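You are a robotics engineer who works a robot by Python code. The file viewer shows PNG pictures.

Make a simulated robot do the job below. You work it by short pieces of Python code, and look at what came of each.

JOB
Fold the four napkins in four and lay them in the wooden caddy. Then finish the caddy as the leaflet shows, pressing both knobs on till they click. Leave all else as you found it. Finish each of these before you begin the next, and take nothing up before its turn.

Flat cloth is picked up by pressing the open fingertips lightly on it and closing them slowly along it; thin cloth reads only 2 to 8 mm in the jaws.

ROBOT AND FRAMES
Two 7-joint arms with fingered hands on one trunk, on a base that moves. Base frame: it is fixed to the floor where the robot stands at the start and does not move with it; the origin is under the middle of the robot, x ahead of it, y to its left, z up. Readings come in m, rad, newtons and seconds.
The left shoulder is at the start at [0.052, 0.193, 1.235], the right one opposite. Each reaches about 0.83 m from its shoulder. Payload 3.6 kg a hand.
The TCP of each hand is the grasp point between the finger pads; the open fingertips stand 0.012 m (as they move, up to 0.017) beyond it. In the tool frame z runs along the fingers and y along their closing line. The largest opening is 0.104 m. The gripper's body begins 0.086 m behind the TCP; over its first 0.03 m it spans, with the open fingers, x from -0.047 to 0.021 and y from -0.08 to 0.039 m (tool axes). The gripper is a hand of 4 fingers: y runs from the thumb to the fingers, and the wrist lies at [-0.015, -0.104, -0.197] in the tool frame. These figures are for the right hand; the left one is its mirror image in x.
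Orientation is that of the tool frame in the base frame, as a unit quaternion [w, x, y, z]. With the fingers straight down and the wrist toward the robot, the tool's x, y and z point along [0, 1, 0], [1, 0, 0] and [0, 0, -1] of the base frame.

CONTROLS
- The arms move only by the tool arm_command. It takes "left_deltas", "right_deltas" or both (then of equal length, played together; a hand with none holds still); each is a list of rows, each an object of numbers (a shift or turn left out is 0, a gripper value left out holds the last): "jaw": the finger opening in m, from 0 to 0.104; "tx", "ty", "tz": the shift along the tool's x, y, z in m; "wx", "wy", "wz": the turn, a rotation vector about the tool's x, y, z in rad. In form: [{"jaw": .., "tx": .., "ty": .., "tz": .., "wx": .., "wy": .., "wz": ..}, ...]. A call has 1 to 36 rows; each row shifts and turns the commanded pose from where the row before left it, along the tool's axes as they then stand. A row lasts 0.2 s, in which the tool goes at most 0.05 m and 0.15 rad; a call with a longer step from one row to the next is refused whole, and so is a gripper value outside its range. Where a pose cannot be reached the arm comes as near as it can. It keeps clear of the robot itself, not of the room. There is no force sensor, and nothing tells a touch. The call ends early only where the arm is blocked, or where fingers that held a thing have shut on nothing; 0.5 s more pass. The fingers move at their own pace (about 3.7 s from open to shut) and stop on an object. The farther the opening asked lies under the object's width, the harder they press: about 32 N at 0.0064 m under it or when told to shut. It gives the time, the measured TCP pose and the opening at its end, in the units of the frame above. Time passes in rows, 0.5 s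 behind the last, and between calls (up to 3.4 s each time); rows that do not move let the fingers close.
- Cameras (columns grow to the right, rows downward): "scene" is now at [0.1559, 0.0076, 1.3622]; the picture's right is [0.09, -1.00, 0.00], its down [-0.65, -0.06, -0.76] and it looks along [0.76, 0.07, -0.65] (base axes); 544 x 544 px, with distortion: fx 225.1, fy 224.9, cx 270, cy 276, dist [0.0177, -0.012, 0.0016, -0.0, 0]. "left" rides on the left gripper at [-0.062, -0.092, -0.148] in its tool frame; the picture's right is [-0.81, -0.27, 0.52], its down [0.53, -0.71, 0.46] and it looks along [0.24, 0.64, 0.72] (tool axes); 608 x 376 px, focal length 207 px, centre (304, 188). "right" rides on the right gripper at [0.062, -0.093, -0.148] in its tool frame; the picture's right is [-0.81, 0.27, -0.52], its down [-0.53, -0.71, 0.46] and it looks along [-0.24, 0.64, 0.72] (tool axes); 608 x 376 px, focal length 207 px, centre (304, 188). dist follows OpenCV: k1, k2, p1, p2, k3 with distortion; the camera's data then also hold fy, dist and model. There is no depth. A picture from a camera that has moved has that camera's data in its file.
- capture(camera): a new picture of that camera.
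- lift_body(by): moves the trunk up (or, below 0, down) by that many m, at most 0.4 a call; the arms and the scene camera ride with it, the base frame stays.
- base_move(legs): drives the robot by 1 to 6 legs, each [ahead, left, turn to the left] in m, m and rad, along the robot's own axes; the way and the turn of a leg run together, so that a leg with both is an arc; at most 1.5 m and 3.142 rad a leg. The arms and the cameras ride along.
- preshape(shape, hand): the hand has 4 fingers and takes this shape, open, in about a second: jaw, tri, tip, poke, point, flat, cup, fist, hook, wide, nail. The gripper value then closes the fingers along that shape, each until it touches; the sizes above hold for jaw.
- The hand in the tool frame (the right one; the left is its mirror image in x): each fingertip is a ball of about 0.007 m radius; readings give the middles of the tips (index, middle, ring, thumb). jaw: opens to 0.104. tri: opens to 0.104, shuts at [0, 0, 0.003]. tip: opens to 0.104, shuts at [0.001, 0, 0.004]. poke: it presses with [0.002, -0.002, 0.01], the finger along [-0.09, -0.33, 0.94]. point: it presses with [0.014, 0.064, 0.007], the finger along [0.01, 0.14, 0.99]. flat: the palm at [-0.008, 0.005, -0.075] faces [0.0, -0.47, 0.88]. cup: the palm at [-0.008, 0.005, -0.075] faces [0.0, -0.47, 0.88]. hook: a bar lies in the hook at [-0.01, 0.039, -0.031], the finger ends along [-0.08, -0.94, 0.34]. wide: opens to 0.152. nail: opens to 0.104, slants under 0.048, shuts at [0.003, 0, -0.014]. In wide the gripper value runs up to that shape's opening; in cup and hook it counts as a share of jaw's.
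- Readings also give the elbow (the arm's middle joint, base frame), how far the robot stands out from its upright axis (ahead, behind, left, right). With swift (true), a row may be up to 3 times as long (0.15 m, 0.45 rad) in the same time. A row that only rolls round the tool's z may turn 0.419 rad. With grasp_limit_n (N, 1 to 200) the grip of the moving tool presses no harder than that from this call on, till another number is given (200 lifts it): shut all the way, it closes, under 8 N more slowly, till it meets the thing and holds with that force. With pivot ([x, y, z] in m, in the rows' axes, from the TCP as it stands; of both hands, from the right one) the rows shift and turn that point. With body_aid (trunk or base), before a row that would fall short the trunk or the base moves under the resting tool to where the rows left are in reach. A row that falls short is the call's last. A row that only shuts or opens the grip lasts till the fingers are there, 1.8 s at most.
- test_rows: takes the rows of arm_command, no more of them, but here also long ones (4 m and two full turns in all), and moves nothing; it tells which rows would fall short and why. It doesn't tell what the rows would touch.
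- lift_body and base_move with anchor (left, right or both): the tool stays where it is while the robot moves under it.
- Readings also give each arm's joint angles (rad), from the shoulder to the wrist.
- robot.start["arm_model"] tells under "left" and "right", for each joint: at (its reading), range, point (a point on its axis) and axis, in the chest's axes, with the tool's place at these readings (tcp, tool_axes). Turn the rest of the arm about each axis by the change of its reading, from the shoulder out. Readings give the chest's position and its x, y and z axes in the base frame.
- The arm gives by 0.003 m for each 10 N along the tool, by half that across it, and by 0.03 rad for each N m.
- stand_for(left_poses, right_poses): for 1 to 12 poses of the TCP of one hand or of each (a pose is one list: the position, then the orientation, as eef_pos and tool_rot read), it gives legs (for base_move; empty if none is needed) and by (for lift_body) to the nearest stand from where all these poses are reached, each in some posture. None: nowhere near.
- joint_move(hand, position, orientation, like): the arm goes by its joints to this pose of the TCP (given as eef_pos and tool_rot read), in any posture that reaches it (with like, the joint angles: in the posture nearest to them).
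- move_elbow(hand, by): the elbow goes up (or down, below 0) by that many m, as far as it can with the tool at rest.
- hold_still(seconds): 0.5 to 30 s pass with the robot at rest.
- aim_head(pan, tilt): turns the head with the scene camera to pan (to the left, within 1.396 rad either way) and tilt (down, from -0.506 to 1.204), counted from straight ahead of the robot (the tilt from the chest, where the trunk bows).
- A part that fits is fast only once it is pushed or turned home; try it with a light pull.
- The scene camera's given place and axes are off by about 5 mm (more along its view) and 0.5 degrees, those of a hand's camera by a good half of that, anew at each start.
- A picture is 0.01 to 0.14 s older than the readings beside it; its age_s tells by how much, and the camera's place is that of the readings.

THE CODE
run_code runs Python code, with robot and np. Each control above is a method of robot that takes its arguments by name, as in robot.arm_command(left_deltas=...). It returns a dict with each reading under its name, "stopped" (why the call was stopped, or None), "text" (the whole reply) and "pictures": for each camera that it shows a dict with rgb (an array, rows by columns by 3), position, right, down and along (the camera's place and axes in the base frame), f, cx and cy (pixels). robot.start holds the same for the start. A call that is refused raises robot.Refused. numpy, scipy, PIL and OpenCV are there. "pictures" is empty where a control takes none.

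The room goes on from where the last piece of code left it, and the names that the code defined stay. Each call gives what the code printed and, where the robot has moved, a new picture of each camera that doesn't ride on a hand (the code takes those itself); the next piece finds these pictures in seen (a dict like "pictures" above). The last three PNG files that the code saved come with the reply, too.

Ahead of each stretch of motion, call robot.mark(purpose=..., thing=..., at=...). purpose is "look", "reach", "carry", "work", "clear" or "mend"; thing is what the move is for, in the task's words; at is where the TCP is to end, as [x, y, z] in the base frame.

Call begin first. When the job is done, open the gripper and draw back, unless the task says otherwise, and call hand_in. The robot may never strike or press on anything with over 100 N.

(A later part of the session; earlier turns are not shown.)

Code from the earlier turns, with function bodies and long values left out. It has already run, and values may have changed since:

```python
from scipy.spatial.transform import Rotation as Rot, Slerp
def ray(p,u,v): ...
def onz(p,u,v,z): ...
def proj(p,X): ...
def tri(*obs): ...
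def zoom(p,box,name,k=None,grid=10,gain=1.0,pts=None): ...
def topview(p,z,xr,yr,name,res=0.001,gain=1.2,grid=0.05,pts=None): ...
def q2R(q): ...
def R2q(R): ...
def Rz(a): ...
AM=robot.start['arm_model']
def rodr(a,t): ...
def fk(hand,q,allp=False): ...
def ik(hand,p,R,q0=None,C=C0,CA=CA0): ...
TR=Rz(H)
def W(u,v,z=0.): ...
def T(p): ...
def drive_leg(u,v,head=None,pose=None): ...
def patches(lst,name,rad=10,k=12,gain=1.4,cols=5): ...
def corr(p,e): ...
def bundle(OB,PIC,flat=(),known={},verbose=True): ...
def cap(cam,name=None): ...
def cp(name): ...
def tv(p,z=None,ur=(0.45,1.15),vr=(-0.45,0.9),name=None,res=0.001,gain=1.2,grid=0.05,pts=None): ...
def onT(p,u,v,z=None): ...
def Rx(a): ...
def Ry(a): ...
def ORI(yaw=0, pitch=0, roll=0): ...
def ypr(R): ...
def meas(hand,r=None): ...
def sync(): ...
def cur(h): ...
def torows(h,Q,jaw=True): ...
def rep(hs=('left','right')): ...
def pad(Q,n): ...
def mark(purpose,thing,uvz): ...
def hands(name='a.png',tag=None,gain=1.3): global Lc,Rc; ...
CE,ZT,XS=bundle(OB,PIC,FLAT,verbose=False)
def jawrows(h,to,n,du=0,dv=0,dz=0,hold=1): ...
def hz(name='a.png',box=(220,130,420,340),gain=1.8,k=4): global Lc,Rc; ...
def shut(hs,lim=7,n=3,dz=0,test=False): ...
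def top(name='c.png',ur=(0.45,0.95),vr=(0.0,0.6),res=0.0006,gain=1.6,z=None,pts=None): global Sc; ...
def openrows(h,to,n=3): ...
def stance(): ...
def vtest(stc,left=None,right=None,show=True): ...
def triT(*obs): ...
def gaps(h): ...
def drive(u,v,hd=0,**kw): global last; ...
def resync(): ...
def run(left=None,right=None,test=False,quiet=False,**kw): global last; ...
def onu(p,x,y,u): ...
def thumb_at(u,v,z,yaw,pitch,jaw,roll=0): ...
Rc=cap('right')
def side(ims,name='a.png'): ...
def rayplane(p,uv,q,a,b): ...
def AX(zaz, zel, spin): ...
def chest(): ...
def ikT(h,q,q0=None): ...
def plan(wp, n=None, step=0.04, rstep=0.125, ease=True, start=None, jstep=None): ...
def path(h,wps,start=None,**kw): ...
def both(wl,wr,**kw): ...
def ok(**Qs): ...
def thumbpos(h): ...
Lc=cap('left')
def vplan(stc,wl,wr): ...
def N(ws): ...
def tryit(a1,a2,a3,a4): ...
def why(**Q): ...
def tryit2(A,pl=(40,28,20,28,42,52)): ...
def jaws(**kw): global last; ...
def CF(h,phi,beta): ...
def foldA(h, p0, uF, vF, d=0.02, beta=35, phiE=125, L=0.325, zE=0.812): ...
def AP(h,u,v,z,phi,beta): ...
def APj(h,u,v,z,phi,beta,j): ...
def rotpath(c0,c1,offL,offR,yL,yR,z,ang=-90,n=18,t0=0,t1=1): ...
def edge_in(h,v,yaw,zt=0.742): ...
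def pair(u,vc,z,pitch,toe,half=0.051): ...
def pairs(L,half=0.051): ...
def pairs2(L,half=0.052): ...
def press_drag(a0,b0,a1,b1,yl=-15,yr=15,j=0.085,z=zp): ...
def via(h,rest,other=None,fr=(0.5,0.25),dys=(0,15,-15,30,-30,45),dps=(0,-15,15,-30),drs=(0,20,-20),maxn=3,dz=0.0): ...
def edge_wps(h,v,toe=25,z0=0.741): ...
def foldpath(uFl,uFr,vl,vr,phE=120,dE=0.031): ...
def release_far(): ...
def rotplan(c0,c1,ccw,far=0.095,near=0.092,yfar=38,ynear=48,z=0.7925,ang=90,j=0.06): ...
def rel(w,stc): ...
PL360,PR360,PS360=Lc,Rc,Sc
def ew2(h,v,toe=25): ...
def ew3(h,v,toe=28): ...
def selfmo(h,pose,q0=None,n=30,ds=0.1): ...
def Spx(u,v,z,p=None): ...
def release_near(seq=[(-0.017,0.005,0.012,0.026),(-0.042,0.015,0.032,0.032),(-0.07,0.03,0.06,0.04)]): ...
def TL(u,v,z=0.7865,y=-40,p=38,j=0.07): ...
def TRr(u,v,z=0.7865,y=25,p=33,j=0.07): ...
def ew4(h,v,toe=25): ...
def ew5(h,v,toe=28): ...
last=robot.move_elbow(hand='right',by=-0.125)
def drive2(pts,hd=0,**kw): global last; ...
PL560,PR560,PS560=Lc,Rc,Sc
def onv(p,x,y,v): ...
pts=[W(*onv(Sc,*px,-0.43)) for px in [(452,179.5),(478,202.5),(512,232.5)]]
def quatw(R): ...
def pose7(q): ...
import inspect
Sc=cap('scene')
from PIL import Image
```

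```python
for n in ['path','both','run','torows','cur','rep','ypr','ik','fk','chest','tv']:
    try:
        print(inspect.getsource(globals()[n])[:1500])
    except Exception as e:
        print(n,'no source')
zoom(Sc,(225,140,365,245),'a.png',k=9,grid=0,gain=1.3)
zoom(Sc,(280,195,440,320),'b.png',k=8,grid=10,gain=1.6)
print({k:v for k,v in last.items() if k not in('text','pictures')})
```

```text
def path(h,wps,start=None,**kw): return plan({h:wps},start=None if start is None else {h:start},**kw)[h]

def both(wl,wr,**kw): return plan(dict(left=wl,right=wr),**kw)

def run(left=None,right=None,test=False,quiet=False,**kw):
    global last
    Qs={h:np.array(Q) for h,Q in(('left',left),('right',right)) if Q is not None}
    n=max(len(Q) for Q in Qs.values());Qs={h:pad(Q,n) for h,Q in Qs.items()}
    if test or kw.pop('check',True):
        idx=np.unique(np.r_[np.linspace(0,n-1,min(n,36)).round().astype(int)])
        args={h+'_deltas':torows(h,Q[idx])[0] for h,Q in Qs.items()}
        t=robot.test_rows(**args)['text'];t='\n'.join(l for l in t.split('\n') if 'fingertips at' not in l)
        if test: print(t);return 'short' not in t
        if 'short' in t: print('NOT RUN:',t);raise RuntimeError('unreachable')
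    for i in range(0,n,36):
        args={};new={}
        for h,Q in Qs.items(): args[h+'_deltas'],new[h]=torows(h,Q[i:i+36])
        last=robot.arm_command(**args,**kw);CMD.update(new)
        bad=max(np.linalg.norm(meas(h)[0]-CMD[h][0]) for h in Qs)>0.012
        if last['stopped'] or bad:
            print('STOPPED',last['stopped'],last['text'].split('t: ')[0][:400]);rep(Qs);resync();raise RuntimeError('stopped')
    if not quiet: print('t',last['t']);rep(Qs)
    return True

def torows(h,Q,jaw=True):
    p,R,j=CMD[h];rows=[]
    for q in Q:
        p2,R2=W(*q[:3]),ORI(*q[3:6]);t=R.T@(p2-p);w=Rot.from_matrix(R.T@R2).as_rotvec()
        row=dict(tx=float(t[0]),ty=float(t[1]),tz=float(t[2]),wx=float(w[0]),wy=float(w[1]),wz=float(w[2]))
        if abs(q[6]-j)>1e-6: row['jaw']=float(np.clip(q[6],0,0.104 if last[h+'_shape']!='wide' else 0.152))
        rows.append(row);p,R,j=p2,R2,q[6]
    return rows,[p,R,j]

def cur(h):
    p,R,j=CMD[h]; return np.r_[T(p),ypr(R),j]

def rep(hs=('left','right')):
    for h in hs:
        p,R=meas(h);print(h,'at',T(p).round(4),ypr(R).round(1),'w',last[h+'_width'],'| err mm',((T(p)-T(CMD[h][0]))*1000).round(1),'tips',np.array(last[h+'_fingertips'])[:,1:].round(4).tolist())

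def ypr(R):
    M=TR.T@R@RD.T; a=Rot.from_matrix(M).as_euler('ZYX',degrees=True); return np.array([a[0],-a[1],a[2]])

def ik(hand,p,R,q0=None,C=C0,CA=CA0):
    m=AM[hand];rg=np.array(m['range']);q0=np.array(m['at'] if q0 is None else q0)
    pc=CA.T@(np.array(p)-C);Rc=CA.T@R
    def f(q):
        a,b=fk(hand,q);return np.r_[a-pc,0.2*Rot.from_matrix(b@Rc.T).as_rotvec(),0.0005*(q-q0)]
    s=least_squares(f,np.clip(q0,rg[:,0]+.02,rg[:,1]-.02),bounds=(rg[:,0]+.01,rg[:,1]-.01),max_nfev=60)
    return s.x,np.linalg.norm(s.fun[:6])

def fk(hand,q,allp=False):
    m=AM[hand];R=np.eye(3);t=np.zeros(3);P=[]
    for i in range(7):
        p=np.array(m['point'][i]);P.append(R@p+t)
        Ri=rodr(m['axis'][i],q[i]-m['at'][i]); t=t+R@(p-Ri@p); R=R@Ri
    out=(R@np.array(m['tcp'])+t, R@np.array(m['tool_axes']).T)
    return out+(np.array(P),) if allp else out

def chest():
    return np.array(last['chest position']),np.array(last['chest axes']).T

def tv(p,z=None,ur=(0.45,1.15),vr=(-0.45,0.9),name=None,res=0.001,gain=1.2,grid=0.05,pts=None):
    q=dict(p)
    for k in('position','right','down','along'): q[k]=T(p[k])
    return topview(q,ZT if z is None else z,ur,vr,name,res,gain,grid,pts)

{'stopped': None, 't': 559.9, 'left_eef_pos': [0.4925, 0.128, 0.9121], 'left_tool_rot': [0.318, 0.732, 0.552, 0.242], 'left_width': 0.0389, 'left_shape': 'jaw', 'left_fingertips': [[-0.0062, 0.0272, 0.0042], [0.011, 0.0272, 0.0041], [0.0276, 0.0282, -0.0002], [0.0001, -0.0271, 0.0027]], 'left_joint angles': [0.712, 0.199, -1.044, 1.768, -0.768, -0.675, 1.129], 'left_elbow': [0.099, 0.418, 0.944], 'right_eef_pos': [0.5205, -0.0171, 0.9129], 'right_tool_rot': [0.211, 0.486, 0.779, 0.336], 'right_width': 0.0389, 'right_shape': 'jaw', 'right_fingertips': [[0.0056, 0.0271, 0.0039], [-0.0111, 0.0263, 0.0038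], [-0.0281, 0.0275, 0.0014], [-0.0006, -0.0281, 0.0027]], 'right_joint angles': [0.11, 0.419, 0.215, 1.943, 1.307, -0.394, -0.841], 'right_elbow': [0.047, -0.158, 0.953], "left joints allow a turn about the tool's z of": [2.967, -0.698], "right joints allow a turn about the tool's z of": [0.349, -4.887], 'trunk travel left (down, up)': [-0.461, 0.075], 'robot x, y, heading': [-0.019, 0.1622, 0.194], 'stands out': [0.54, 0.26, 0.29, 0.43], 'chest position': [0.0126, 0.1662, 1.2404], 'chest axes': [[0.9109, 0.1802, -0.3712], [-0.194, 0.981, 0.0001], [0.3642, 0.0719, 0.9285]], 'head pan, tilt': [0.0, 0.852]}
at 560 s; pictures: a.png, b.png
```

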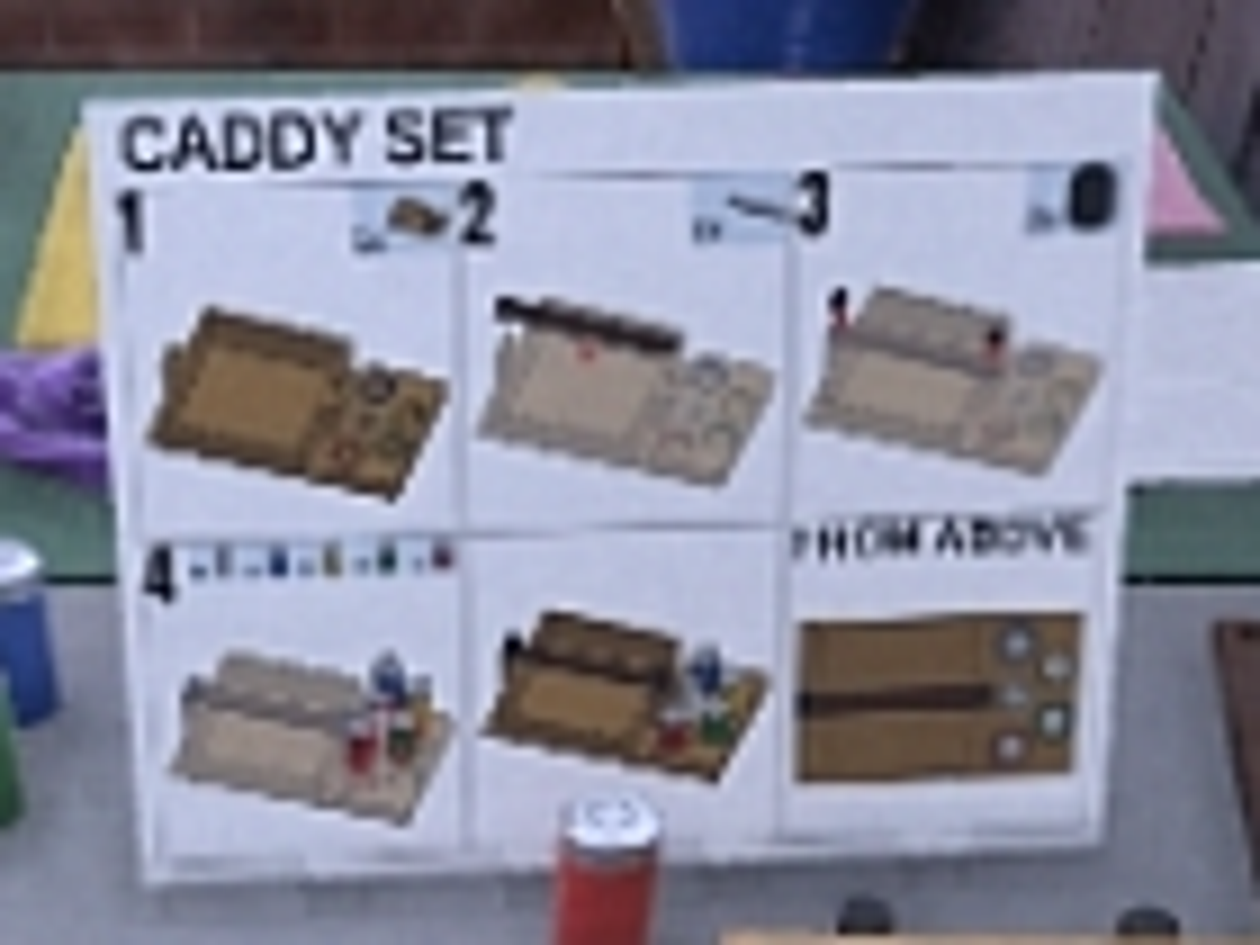

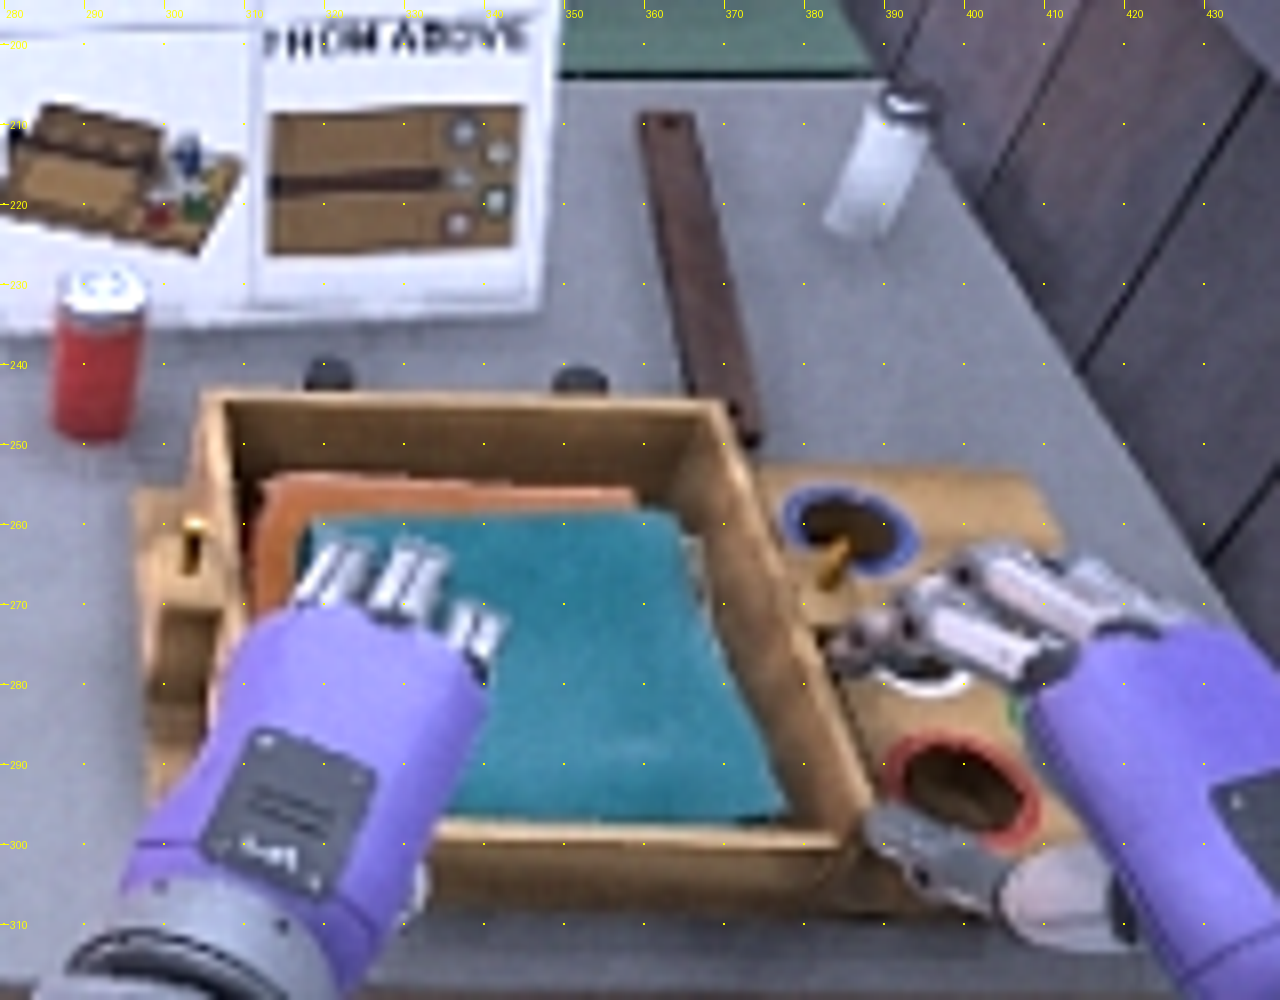

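```python
print(np.round(AM['right']['range'],2)); print(np.round(AM['right']['point'],3)); print(np.round(AM['right']['axis'],2))
Cn,CAn=chest(); s=stance()
Crel=Rz(-np.radians(s[2]))@(T(Cn)-np.array([s[0],s[1],0])); CArel=Rz(-np.radians(s[2]))@TR.T@CAn
print(Crel,CArel.round(3))
def chestat(stc,dz=0):
    R=Rz(np.radians(stc[2]));c=R@Crel+np.array([stc[0],stc[1],dz]);return W(*c),TR@R@CArel
def family(h,pose,stc,dz=0,n=25,ds=0.1,q0=None):
    C,CA=chestat(stc,dz);p=W(*pose[:3]);R=ORI(*pose[3:6]);pc=CA.T@(p-C);Rc_=CA.T@R
    q,e=ik(h,p,R,last[h+'_joint angles'] if q0 is None else q0,C,CA)
    if e>0.002: return None
    def res(q):
        a,b=fk(h,q);return np.r_[a-pc,0.2*Rot.from_matrix(b@Rc_.T).as_rotvec()]
    def jac(q):
        r=res(q);return np.array([(res(q+1e-5*e)-r)/1e-5 for e in np.eye(7)]).T
    rg=np.array(AM[h]['range']);out=[]
    for sg in(-1,1):
        x=q.copy();prev=None;o=[]
        for i in range(n):
            J=jac(x);nv=np.linalg.svd(J)[2][-1]
            if prev is None: nv=nv*sg*np.sign(nv[2])
            elif nv@prev<0: nv=-nv
            prev=nv;x=x+ds*nv
            P=np.linalg.pinv(J)
            for _ in range(3): x=x-P@res(x)
            if np.min(np.minimum(x-rg[:,0],rg[:,1]-x))<0: break
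            o.append(x.copy())
        out=out+[q]+o if sg==1 else o[::-1]
    return [(x,T(CA@fk(h,x,True)[2][3]+C),float(np.min(np.minimum(x-rg[:,0],rg[:,1]-x)))) for x in out]
import time;t0=time.time()
for ug,roll in((0.92,0),(0.89,0),(0.92,-10)):
  pose=[ug,-0.2134-(ug-0.9215)*0.14,0.793,82,0,roll]
  for stc in((0.3,0.0,0),(0.28,-0.02,20),(0.28,0.05,20),(0.26,-0.03,35),(0.28,0.03,35)):
    for dz in(0,-0.1,-0.18):
        F=family('right',pose,stc,dz,n=15,ds=0.2)
        if F is None: continue
        b=max(F,key=lambda f:f[2])
        print(ug,roll,stc,dz,'best',b[0].round(2),'elb',b[1].round(2),'m',round(b[2],2),'| elbow v range',round(min(f[1][1] for f in F),2),round(max(f[1][1] for f in F),2))
print(time.time()-t0)
```

```text
[[-1.15  2.97]
 [-0.4   2.57]
 [-2.57  2.57]
 [ 0.03  2.51]
 [-2.86  2.86]
 [-2.01  2.01]
 [-3.    3.  ]]
[[ 0.02  -0.125  0.   ]
 [ 0.02  -0.193  0.   ]
 [ 0.071 -0.209 -0.077]
 [ 0.213 -0.24  -0.242]
 [ 0.25  -0.209 -0.159]
 [ 0.269 -0.149  0.027]
 [ 0.316 -0.149 -0.002]]
[[ 0.   -1.    0.  ]
 [-0.84  0.   -0.55]
 [ 0.54 -0.18 -0.82]
 [ 0.13 -0.95  0.29]
 [ 0.09  0.31  0.95]
 [ 0.18 -0.94  0.29]
 [ 0.85 -0.   -0.52]]
[ 0.03177836 -0.00216705  1.2404    ] [[ 0.929 -0.001  0.371]
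 [ 0.001  1.     0.   ]
 [-0.371  0.     0.929]]
0.92 0 (0.3, 0.0, 0) -0.1 best [ 1.53  0.27 -0.29  0.38  1.02 -1.53 -1.61] elb [ 0.64 -0.27  1.03] m 0.35 | elbow v range -0.29 -0.23
0.92 0 (0.3, 0.0, 0) -0.18 best [ 1.78  0.53 -1.39  0.66  2.04 -1.37 -1.39] elb [ 0.63 -0.33  1.01] m 0.63 | elbow v range -0.33 -0.19
0.92 0 (0.28, -0.02, 20) 0 best [ 1.54  0.3   1.85  0.53 -0.9  -1.47 -2.14] elb [ 0.68 -0.21  1.11] m 0.49 | elbow v range -0.3 -0.21
0.92 0 (0.28, -0.02, 20) -0.1 best [ 1.45  1.01 -1.19  0.94  2.03 -1.18 -1.37] elb [ 0.64 -0.36  1.05] m 0.83 | elbow v range -0.36 -0.15
0.92 0 (0.28, -0.02, 20) -0.18 best [ 1.68  1.1  -1.35  1.07  2.08 -1.24 -1.25] elb [ 0.64 -0.38  1.01] m 0.76 | elbow v range -0.38 -0.25
0.92 0 (0.28, 0.05, 20) -0.1 best [ 1.45  1.02 -1.16  0.72  2.08 -1.31 -1.57] elb [ 0.64 -0.29  1.05] m 0.69 | elbow v range -0.3 -0.15
0.92 0 (0.28, 0.05, 20) -0.18 best [ 1.76  1.14 -1.49  0.88  2.21 -1.33 -1.46] elb [ 0.63 -0.32  1.03] m 0.65 | elbow v range -0.32 -0.21
0.92 0 (0.26, -0.03, 35) 0 best [ 0.82  0.9  -0.1   0.69  1.53 -1.32 -1.59] elb [ 0.64 -0.3   1.07] m 0.66 | elbow v range -0.31 -0.17
0.92 0 (0.26, -0.03, 35) -0.1 best [ 0.9   1.29 -0.63  1.04  2.06 -1.17 -1.38] elb [ 0.64 -0.36  1.05] m 0.81 | elbow v range -0.36 -0.13
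0.92 0 (0.26, -0.03, 35) -0.18 best [ 1.12  1.42 -0.79  1.15  2.1  -1.24 -1.26] elb [ 0.64 -0.38  1.02] m 0.76 | elbow v range -0.38 -0.27
0.92 0 (0.28, 0.03, 35) 0 best [ 0.7   0.97 -0.02  0.66  1.61 -1.37 -1.7 ] elb [ 0.65 -0.26  1.07] m 0.63 | elbow v range -0.28 -0.15
0.92 0 (0.28, 0.03, 35) -0.1 best [ 0.54  1.35 -0.31  1.02  2.12 -1.23 -1.5 ] elb [ 0.64 -0.32  1.06] m 0.74 | elbow v range -0.33 -0.19
0.92 0 (0.28, 0.03, 35) -0.18 best [ 0.29  1.47  0.04  1.13  2.13 -1.31 -1.37] elb [ 0.63 -0.34  1.02] m 0.7 | elbow v range -0.34 -0.25
0.89 0 (0.3, 0.0, 0) 0 best [ 1.44  0.24 -0.37  0.2   1.13 -1.33 -1.79] elb [ 0.63 -0.26  1.11] m 0.17 | elbow v range -0.26 -0.26
0.89 0 (0.3, 0.0, 0) -0.1 best [ 1.6   0.61 -1.33  0.85  1.98 -1.22 -1.38] elb [ 0.61 -0.35  1.05] m 0.79 | elbow v range -0.35 -0.16
0.89 0 (0.3, 0.0, 0) -0.18 best [ 1.76  0.69 -1.41  0.98  2.03 -1.28 -1.25] elb [ 0.61 -0.37  1.01] m 0.73 | elbow v range -0.37 -0.23
0.89 0 (0.28, -0.02, 20) 0 best [ 1.11  0.89 -0.86  0.89  1.86 -1.11 -1.47] elb [ 0.62 -0.35  1.09] m 0.85 | elbow v range -0.35 -0.15
0.89 0 (0.28, -0.02, 20) -0.1 best [ 1.28  1.1  -1.01  1.17  1.94 -1.15 -1.25] elb [ 0.62 -0.39  1.04] m 0.86 | elbow v range -0.39 -0.2
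0.89 0 (0.28, -0.02, 20) -0.18 best [ 1.63  1.2  -1.31  1.28  2.06 -1.18 -1.16] elb [ 0.62 -0.4   1.02] m 0.8 | elbow v range -0.4 -0.28
0.89 0 (0.28, 0.05, 20) 0 best [ 1.03  0.81 -0.37  0.65  1.55 -1.37 -1.67] elb [ 0.62 -0.27  1.07] m 0.62 | elbow v range -0.28 -0.15
0.89 0 (0.28, 0.05, 20) -0.1 best [ 1.34  1.16 -1.12  1.01  2.1  -1.21 -1.47] elb [ 0.61 -0.33  1.06] m 0.77 | elbow v range -0.33 -0.17
0.89 0 (0.28, 0.05, 20) -0.18 best [ 1.6   1.26 -1.28  1.13  2.12 -1.29 -1.34] elb [ 0.6  -0.35  1.02] m 0.72 | elbow v range -0.35 -0.24
0.89 0 (0.26, -0.03, 35) 0 best [ 0.61  1.07 -0.31  0.98  1.87 -1.12 -1.48] elb [ 0.62 -0.35  1.09] m 0.89 | elbow v range -0.35 -0.13
0.89 0 (0.26, -0.03, 35) -0.1 best [ 0.47  1.3  -0.19  1.25  1.97 -1.14 -1.28] elb [ 0.62 -0.38  1.05] m 0.87 | elbow v range -0.39 -0.22
0.89 0 (0.26, -0.03, 35) -0.18 best [ 0.36  1.47 -0.04  1.35  2.08 -1.18 -1.18] elb [ 0.61 -0.4   1.02] m 0.78 | elbow v range -0.4 -0.29
0.89 0 (0.28, 0.03, 35) 0 best [ 0.41  1.14 -0.17  0.95  1.97 -1.15 -1.61] elb [ 0.62 -0.31  1.1 ] m 0.85 | elbow v range -0.32 -0.11
0.89 0 (0.28, 0.03, 35) -0.1 best [ 0.08  1.27  0.24  1.23  1.96 -1.24 -1.39] elb [ 0.61 -0.34  1.04] m 0.77 | elbow v range -0.35 -0.21
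0.89 0 (0.28, 0.03, 35) -0.18 best [-0.41  1.4   0.75  1.33  2.09 -1.27 -1.29] elb [ 0.61 -0.36  1.02] m 0.73 | elbow v range -0.36 -0.26
0.92 -10 (0.3, 0.0, 0) 0 best [ 1.34  0.25 -0.25  0.39  1.05 -1.25 -1.82] elb [ 0.62 -0.27  1.08] m 0.35 | elbow v range -0.28 -0.23
0.92 -10 (0.3, 0.0, 0) -0.1 best [ 1.53  0.61 -1.19  0.89  1.83 -1.12 -1.44] elb [ 0.6  -0.35  1.03] m 0.85 | elbow v range -0.36 -0.16
0.92 -10 (0.3, 0.0, 0) -0.18 best [ 1.74  0.7  -1.37  1.02  1.96 -1.15 -1.31] elb [ 0.6  -0.37  1.  ] m 0.86 | elbow v range -0.37 -0.14
0.92 -10 (0.28, -0.02, 20) 0 best [ 0.99  0.83 -0.56  0.92  1.63 -1.07 -1.54] elb [ 0.61 -0.34  1.06] m 0.89 | elbow v range -0.36 -0.15
0.92 -10 (0.28, -0.02, 20) -0.1 best [ 1.26  1.11 -0.99  1.2   1.89 -1.01 -1.33] elb [ 0.61 -0.39  1.04] m 0.97 | elbow v range -0.39 -0.12
0.92 -10 (0.28, -0.02, 20) -0.18 best [ 1.51  1.2  -1.15  1.3   1.93 -1.09 -1.21] elb [ 0.61 -0.41  1.  ] m 0.92 | elbow v range -0.41 -0.24
0.92 -10 (0.28, 0.05, 20) 0 best [ 0.97  0.73 -0.07  0.7   1.31 -1.32 -1.77] elb [ 0.61 -0.26  1.05] m 0.67 | elbow v range -0.29 -0.15
0.92 -10 (0.28, 0.05, 20) -0.1 best [ 1.22  1.15 -0.94  1.04  2.   -1.1  -1.53] elb [ 0.6  -0.33  1.05] m 0.87 | elbow v range -0.34 -0.11
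0.92 -10 (0.28, 0.05, 20) -0.18 best [ 1.47  1.26 -1.1   1.16  2.03 -1.18 -1.41] elb [ 0.6  -0.35  1.01] m 0.83 | elbow v range -0.35 -0.2
0.92 -10 (0.26, -0.03, 35) 0 best [ 0.57  1.08 -0.28  1.01  1.85 -0.97 -1.56] elb [ 0.62 -0.35  1.09] m 0.97 | elbow v range -0.36 -0.13
0.92 -10 (0.26, -0.03, 35) -0.1 best [ 0.42  1.3  -0.15  1.27  1.92 -1.   -1.35] elb [ 0.61 -0.39  1.05] m 0.94 | elbow v range -0.39 -0.11
0.92 -10 (0.26, -0.03, 35) -0.18 best [ 0.29  1.38  0.13  1.37  1.9  -1.13 -1.21] elb [ 0.61 -0.4   1.  ] m 0.88 | elbow v range -0.4 -0.25
0.92 -10 (0.28, 0.03, 35) 0 best [ 0.36  1.07  0.    0.98  1.84 -1.07 -1.68] elb [ 0.61 -0.31  1.08] m 0.93 | elbow v range -0.32 -0.11
0.92 -10 (0.28, 0.03, 35) -0.1 best [ 0.05  1.25  0.29  1.25  1.91 -1.11 -1.47] elb [ 0.6  -0.35  1.04] m 0.9 | elbow v range -0.35 -0.17
0.92 -10 (0.28, 0.03, 35) -0.18 best [-0.27  1.35  0.68  1.35  1.97 -1.19 -1.35] elb [ 0.6  -0.36  1.  ] m 0.82 | elbow v range -0.36 -0.23
4.9375152587890625
at 560 s; pictures: none, as the robot has not moved
```

```python
s=stance()
S1=(0.29,0.04,20)
def ride(p,stc,s0=None):
    s0=stance() if s0 is None else s0
    a=np.radians(stc[2]-s0[2]);d=Rz(a)@np.array([p[0]-s0[0],p[1]-s0[1],0]);return np.array([stc[0]+d[0],stc[1]+d[1],p[2]])
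wl=[[s[0]+0.40,s[1]+0.06,0.98,-32,35,0,0.04]]
wr=[[s[0]+0.465,s[1]-0.325,0.945,28,35,0,0.056]]
Q=both(wl,wr)
print(len(Q['left']),ok(**Q))
mark('reach','bar',wr[0])
run(**Q)
e=T(last['right_elbow']);print('elbow',e.round(3),'at S1',ride(e,S1).round(3),last['stands out'],last['right_joint angles'])
print('left elbow',ride(T(last['left_elbow']),S1))
print('hands at S1',ride(cur('left'),S1),ride(cur('right'),S1))
```

```text
7 True
t 561.8
left at [0.413  0.2211 0.9805] [-31.9  35.4  -0.1] w 0.0389 | err mm [ 0.2 -1.7  0.5] tips [[0.0272, 0.0042], [0.0272, 0.0041], [0.0282, -0.0002], [-0.0278, 0.0029]]
right at [ 0.4775 -0.1629  0.9453] [28.  35.1  0. ] w 0.0547 | err mm [-0.3 -0.7  0.3] tips [[0.0349, 0.0037], [0.0353, 0.004], [0.0349, -0.0002], [-0.0358, 0.0027]]
elbow [ 0.023 -0.246  1.008] at S1 [ 0.44  -0.341  1.008] [0.52, 0.26, 0.52, 0.51] [0.084, 0.724, 0.356, 1.934, 1.557, -0.714, -0.794]
left elbow [0.25585106 0.49802149 1.061     ]
hands at S1 [0.64516247 0.23354487 0.98      ] [ 0.8382597  -0.10581255  0.945     ]
at 562 s; pictures: scene
```

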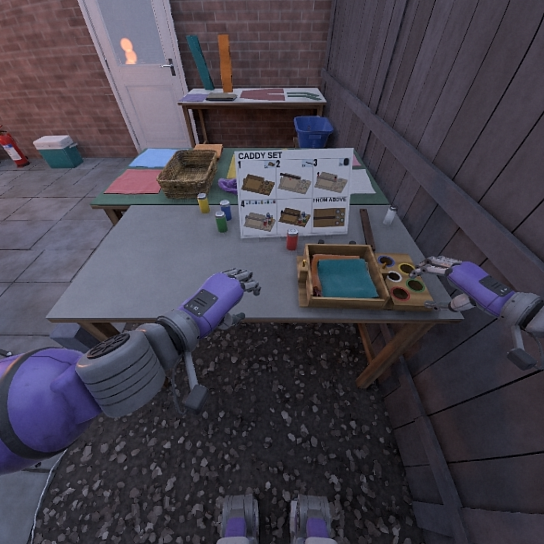

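```python
S1=(0.305,0.085,27)
print(ride(T(last['right_elbow']),S1),ride(cur('right'),S1),ride(cur('left'),S1))
F=family('right',[0.905,-0.211,0.793,82,0,0],S1,0,n=15,ds=0.2)
print([(f[0].round(2),f[1].round(2)) for f in F[::5]])
mark('reach','bar',ride(cur('right'),S1))
drive(*S1)
print(T(last['right_elbow']),last['stands out']);rep()
Sc=cap('scene');hands()
zoom(Sc,(300,170,520,390),'b.png',k=6,grid=10,gain=1.6)
```

```text
[ 0.49986297 -0.27459708  1.008     ] [0.86694314 0.00709037 0.945     ] [0.63392796 0.32038564 0.98      ]
[(array([ 1.37,  1.18, -1.76,  0.71,  2.79, -1.08, -1.98]), array([ 0.67, -0.26,  1.15])), (array([ 1.  ,  1.15, -0.99,  0.71,  2.31, -1.17, -1.83]), array([ 0.65, -0.27,  1.12])), (array([ 0.76,  1.  , -0.25,  0.71,  1.74, -1.35, -1.74]), array([ 0.64, -0.25,  1.08])), (array([ 0.79,  0.77,  0.41,  0.71,  1.08, -1.6 , -1.78]), array([ 0.64, -0.21,  1.04])), (array([ 0.99,  0.58,  0.98,  0.71,  0.36, -1.77, -1.98]), array([ 0.66, -0.16,  1.04])), (array([ 1.26,  0.5 ,  1.54,  0.71, -0.38, -1.77, -2.24]), array([ 0.7 , -0.13,  1.07]))]
stopped None stance [ 0.312  0.085 26.757] t 564.5
[ 0.51271596 -0.27353125  1.008     ] [0.52, 0.26, 0.52, 0.51]
left at [0.6477 0.3204 0.9799] [-5.1 34.8  0.1] w 0.0389 | err mm [0. 0. 0.] tips [[0.0272, 0.0042], [0.0272, 0.0041], [0.0282, -0.0002], [-0.0278, 0.0029]]
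right at [0.8792 0.0064 0.945 ] [54.9 34.9  0. ] w 0.0547 | err mm [0. 0. 0.] tips [[0.0349, 0.0037], [0.0353, 0.004], [0.0349, -0.0002], [-0.0358, 0.0027]]
at 564 s; pictures: scene, a.png, b.png
```

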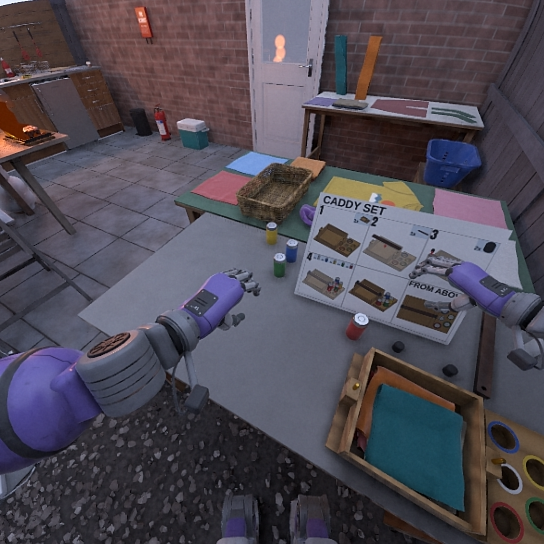

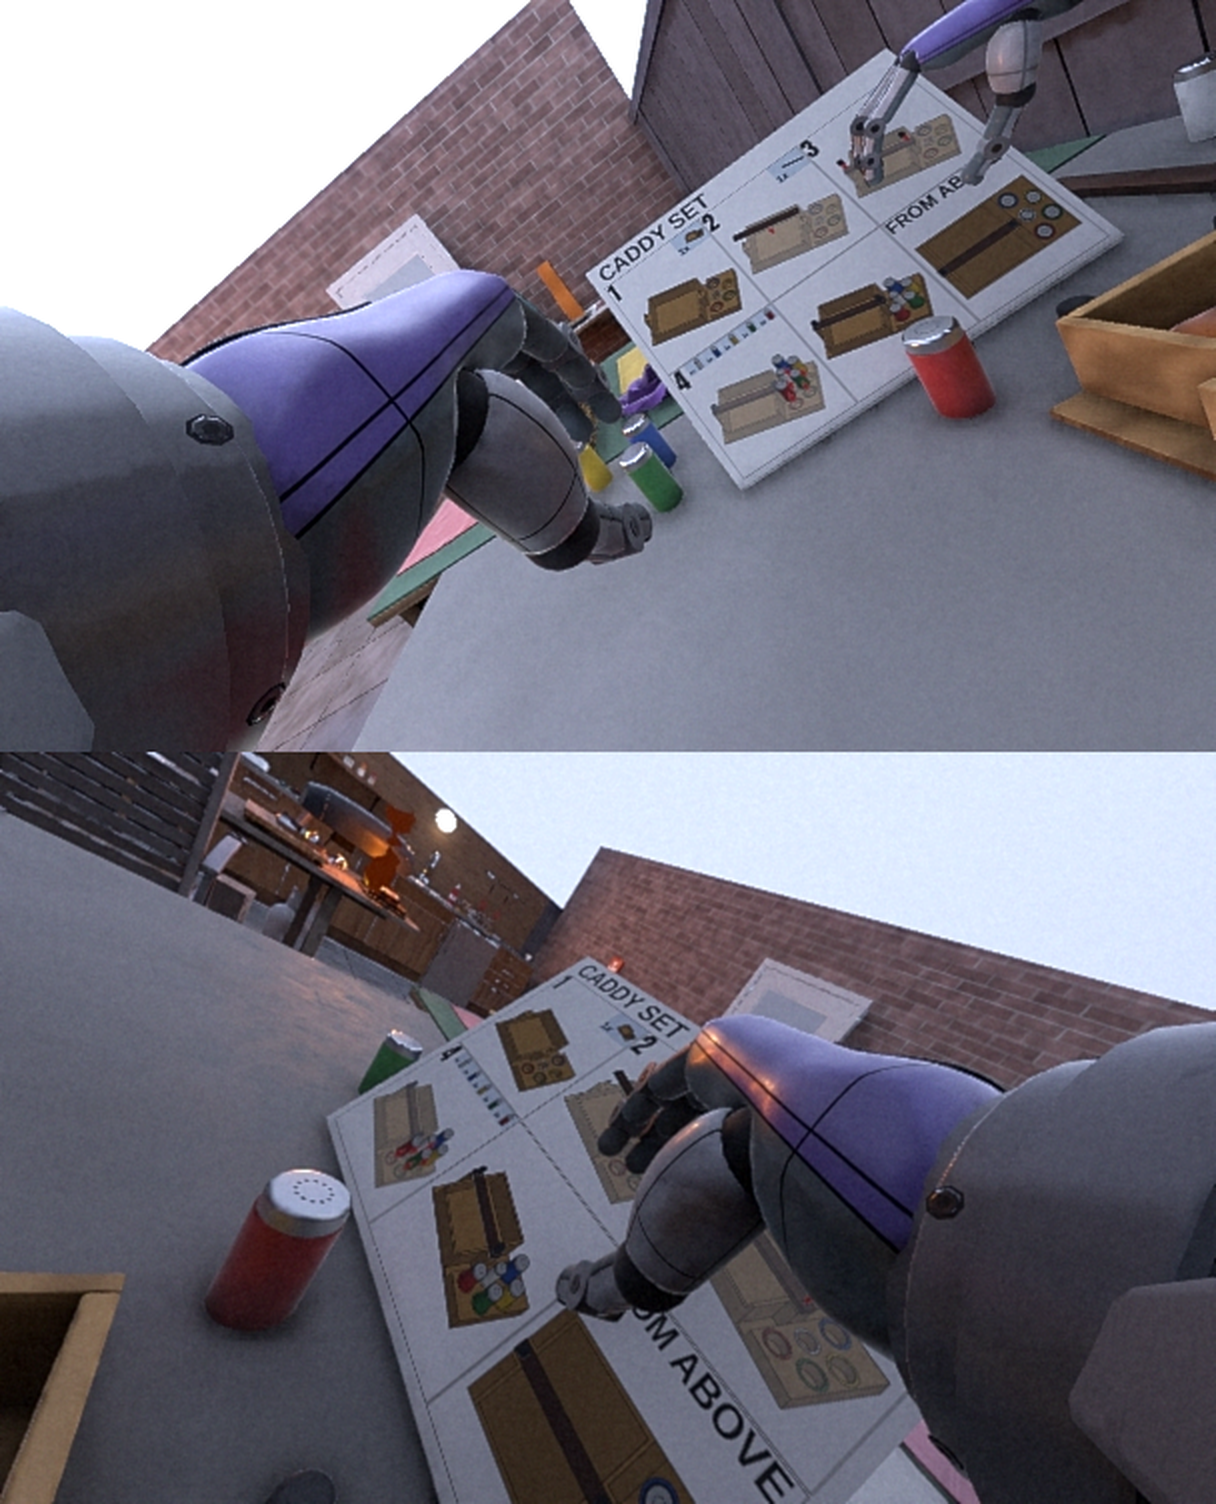

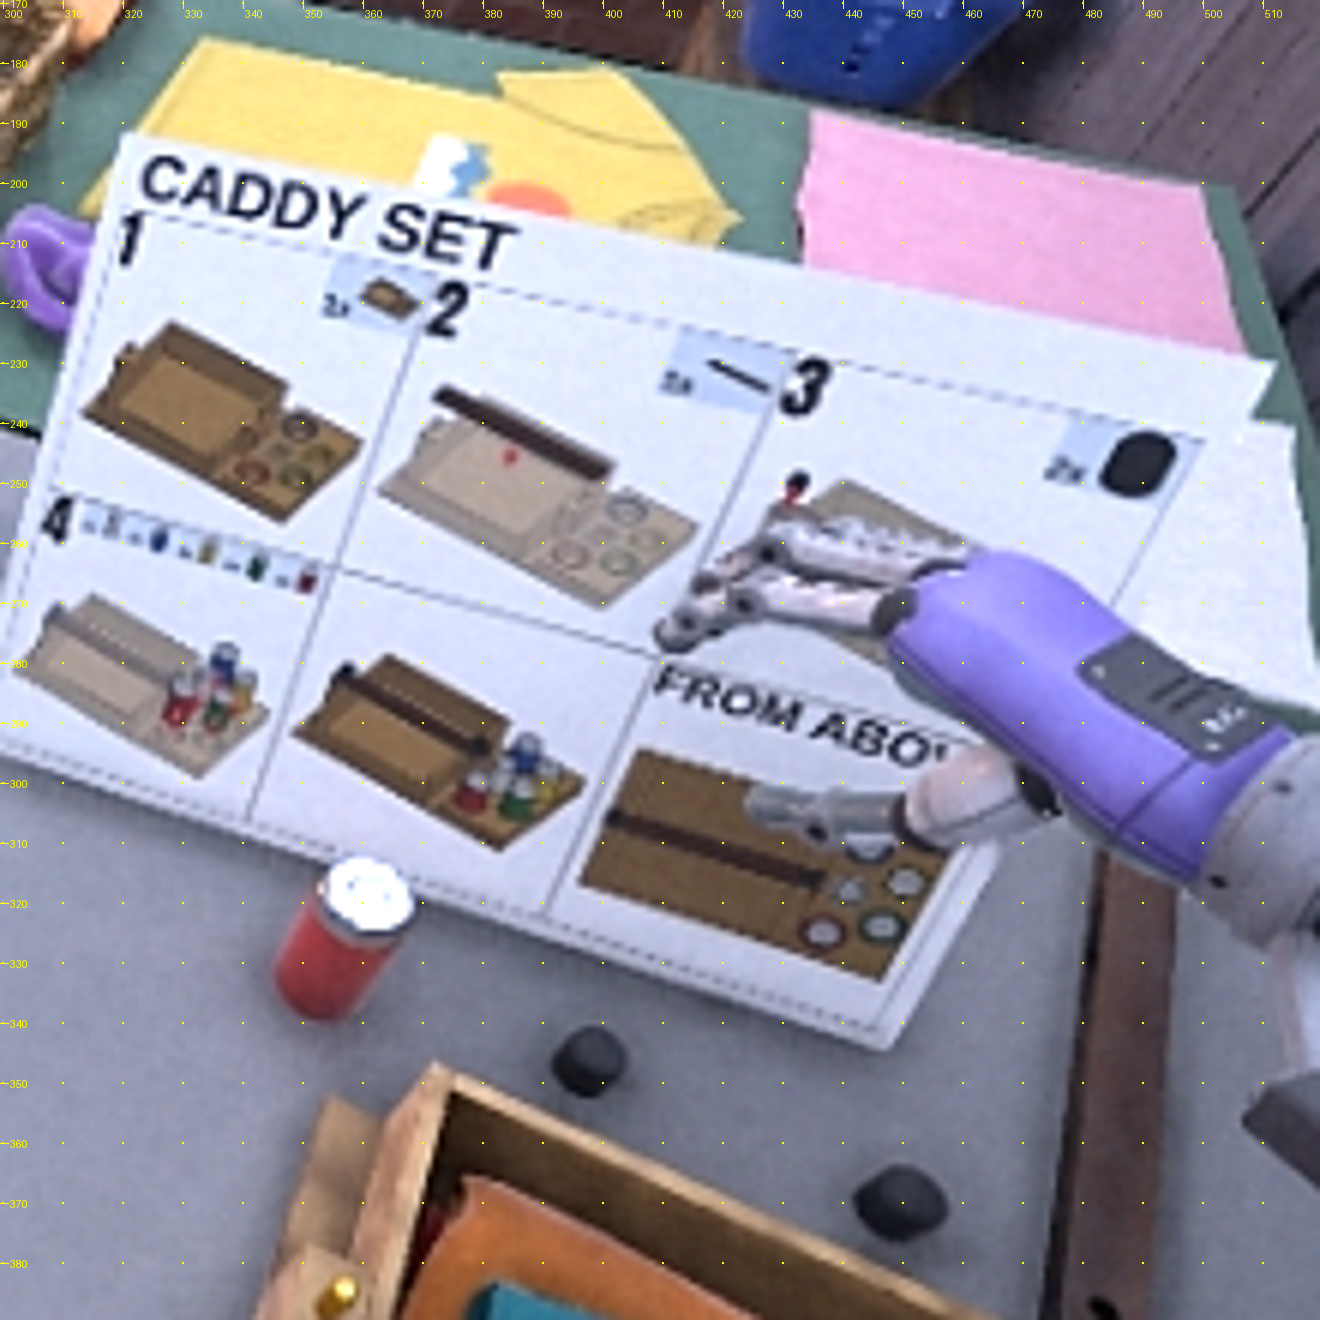

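```python
PS564,PL564,PR564=Sc,Lc,Rc
zoom(Lc,(510,20,608,110),'a.png',k=13,grid=10,gain=2.0)
tv(Sc,z=ZT+0.008,ur=(0.5,1.08),vr=(-0.36,0.16),res=0.0005,name='c.png',gain=1.8)
zoom(Rc,(150,130,330,310),'b.png',k=7,grid=0,gain=2.2)
```

```text
at 564 s; pictures: a.png, c.png, b.png
```

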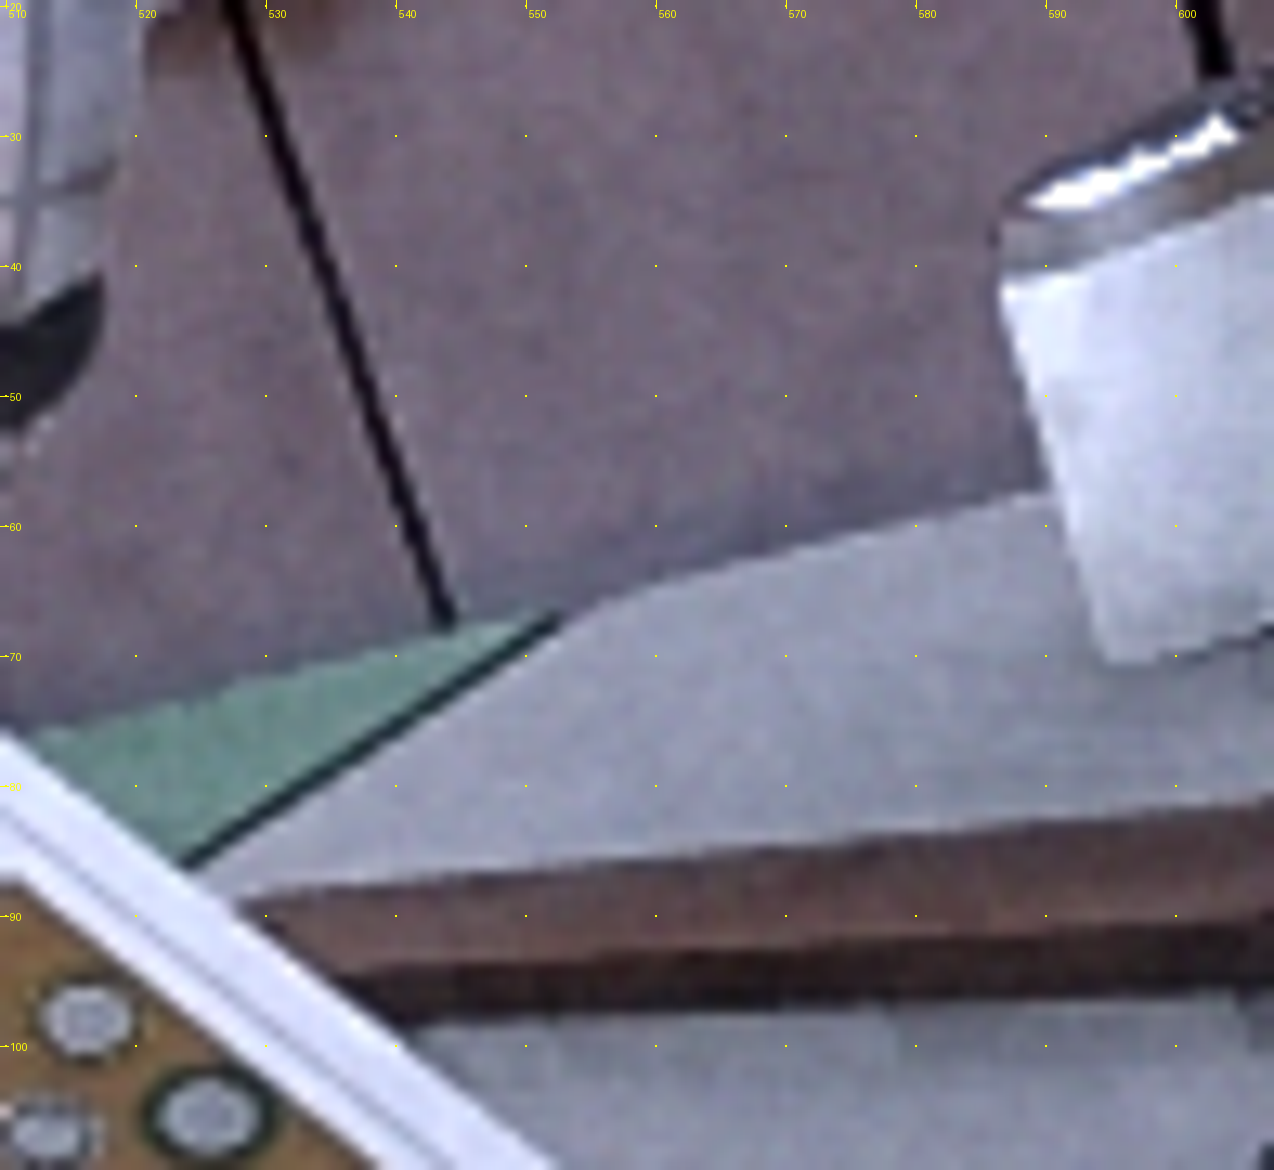

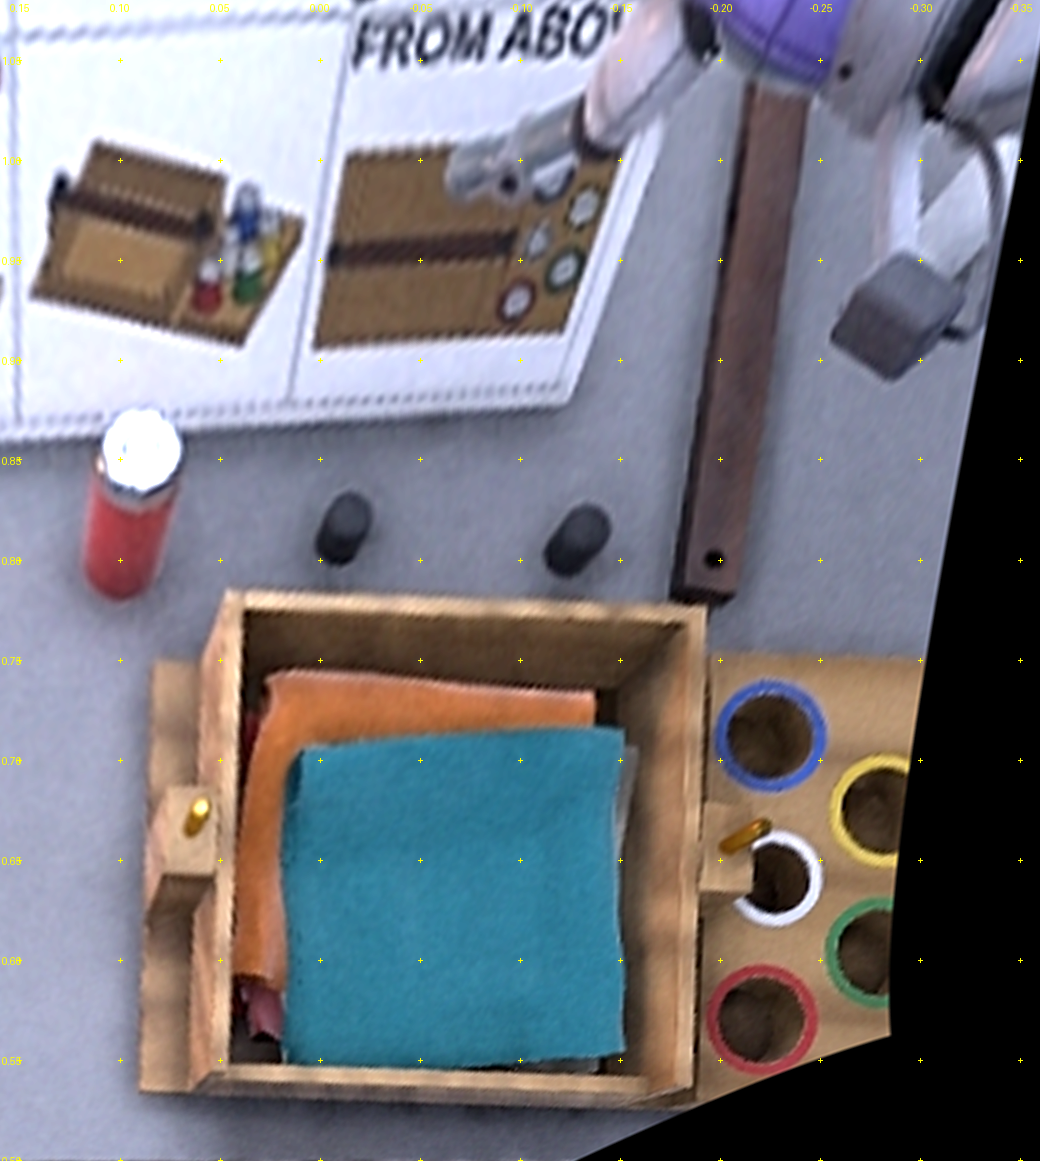

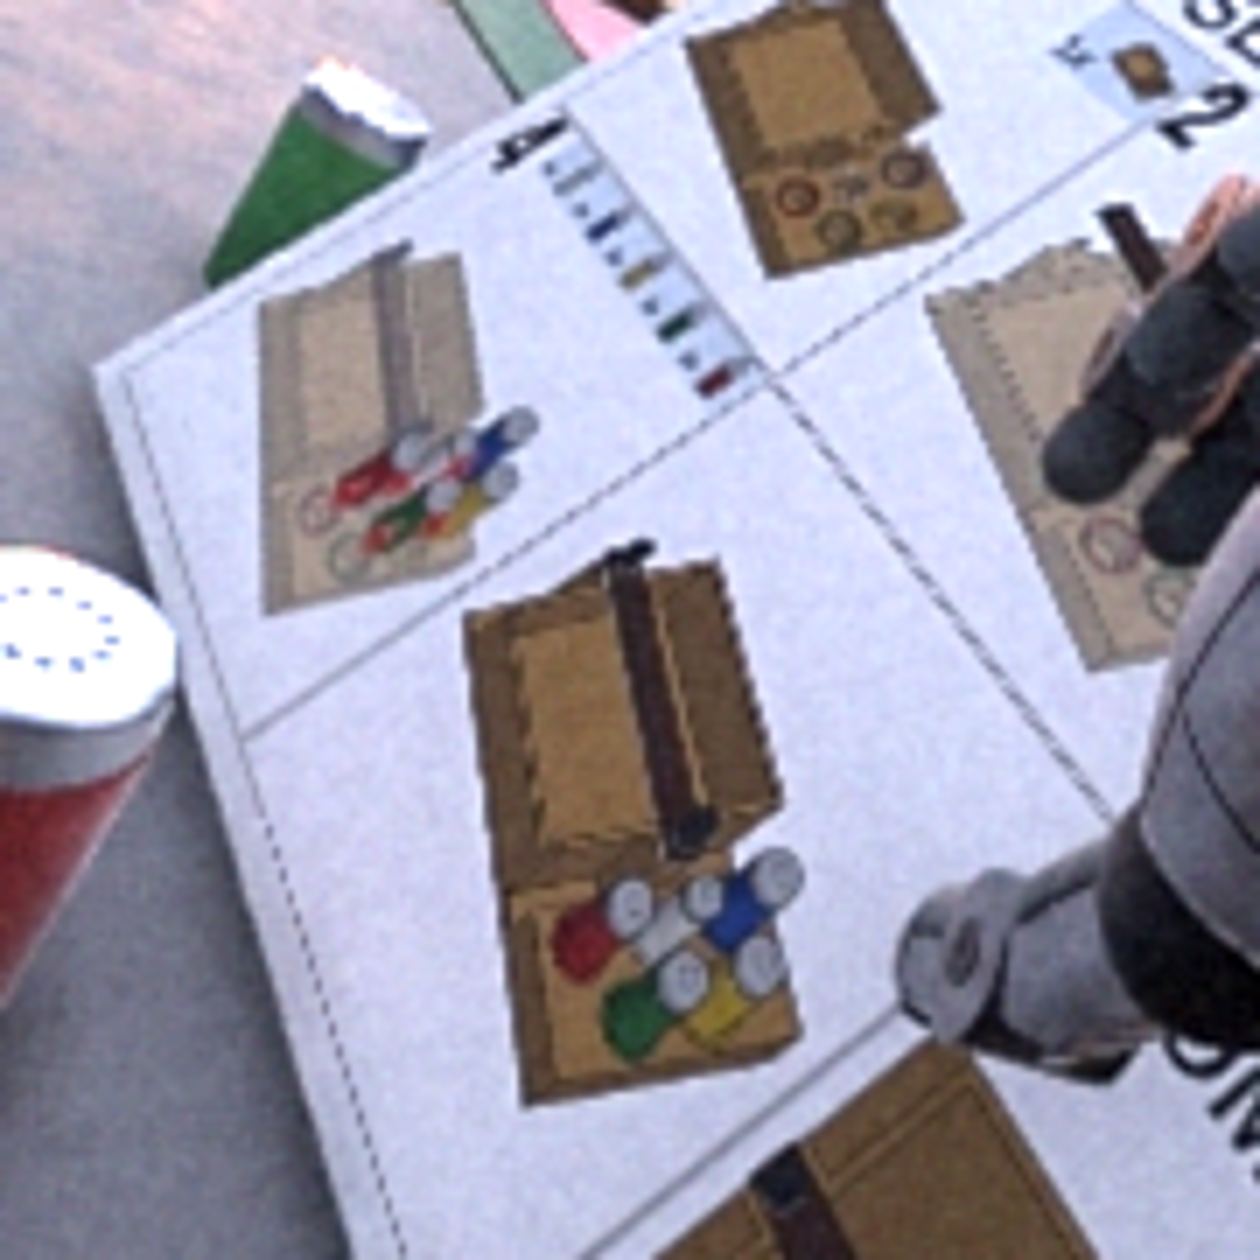

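```python
A=onT(Lc,545,98.3);B=onT(Lc,600,96.0);print('bottom edge',A,B)
d=(B-A)/np.linalg.norm(B-A);n=np.cross(d,[0,0,1])
def onplane(p,x,y,P0,n):
    o=T(p['position']);q=onT(p,x,y,0.0)-o;t=(P0-o)@n/(q@n);return o+t*q
for x,y in((545,94.1),(570,92.4),(600,90.3)): print(onplane(Lc,x,y,A,n).round(4))
for z in(0.008,0.01,0.012):print(z,onT(Lc,570,84.6,ZT+z),onT(Lc,570,92.4,ZT+z))
for z in(0.008,0.01,0.012):print(z,onT(Sc,483.3,387.6,ZT+z))
print(triT((Sc,483.3,387.6),(PS560,371.5,245.6)))
zoom(Sc,(380,330,470,390),'a.png',k=14,grid=10,gain=2.5)
zoom(Rc,(110,345,190,376),'b.png',k=14,grid=10,gain=3)
```

```text
bottom edge [ 0.9821 -0.2036  0.7827] [ 0.882  -0.189   0.7827]
[ 0.9788 -0.2031  0.7931]
[ 0.9282 -0.1957  0.7934]
[ 0.8797 -0.1887  0.7939]
0.008 [ 0.9595 -0.2331  0.7907] [ 0.9329 -0.2007  0.7907]
0.01 [ 0.9558 -0.2292  0.7927] [ 0.9295 -0.1971  0.7927]
0.012 [ 0.9521 -0.2253  0.7947] [ 0.926  -0.1934  0.7947]
0.008 [ 0.801  -0.1966  0.7907]
0.01 [ 0.7997 -0.1953  0.7927]
0.012 [ 0.7985 -0.194   0.7947]
(array([ 0.7991, -0.195 ,  0.794 ]), [0.0006, 0.0006])
at 564 s; pictures: a.png, b.png
```

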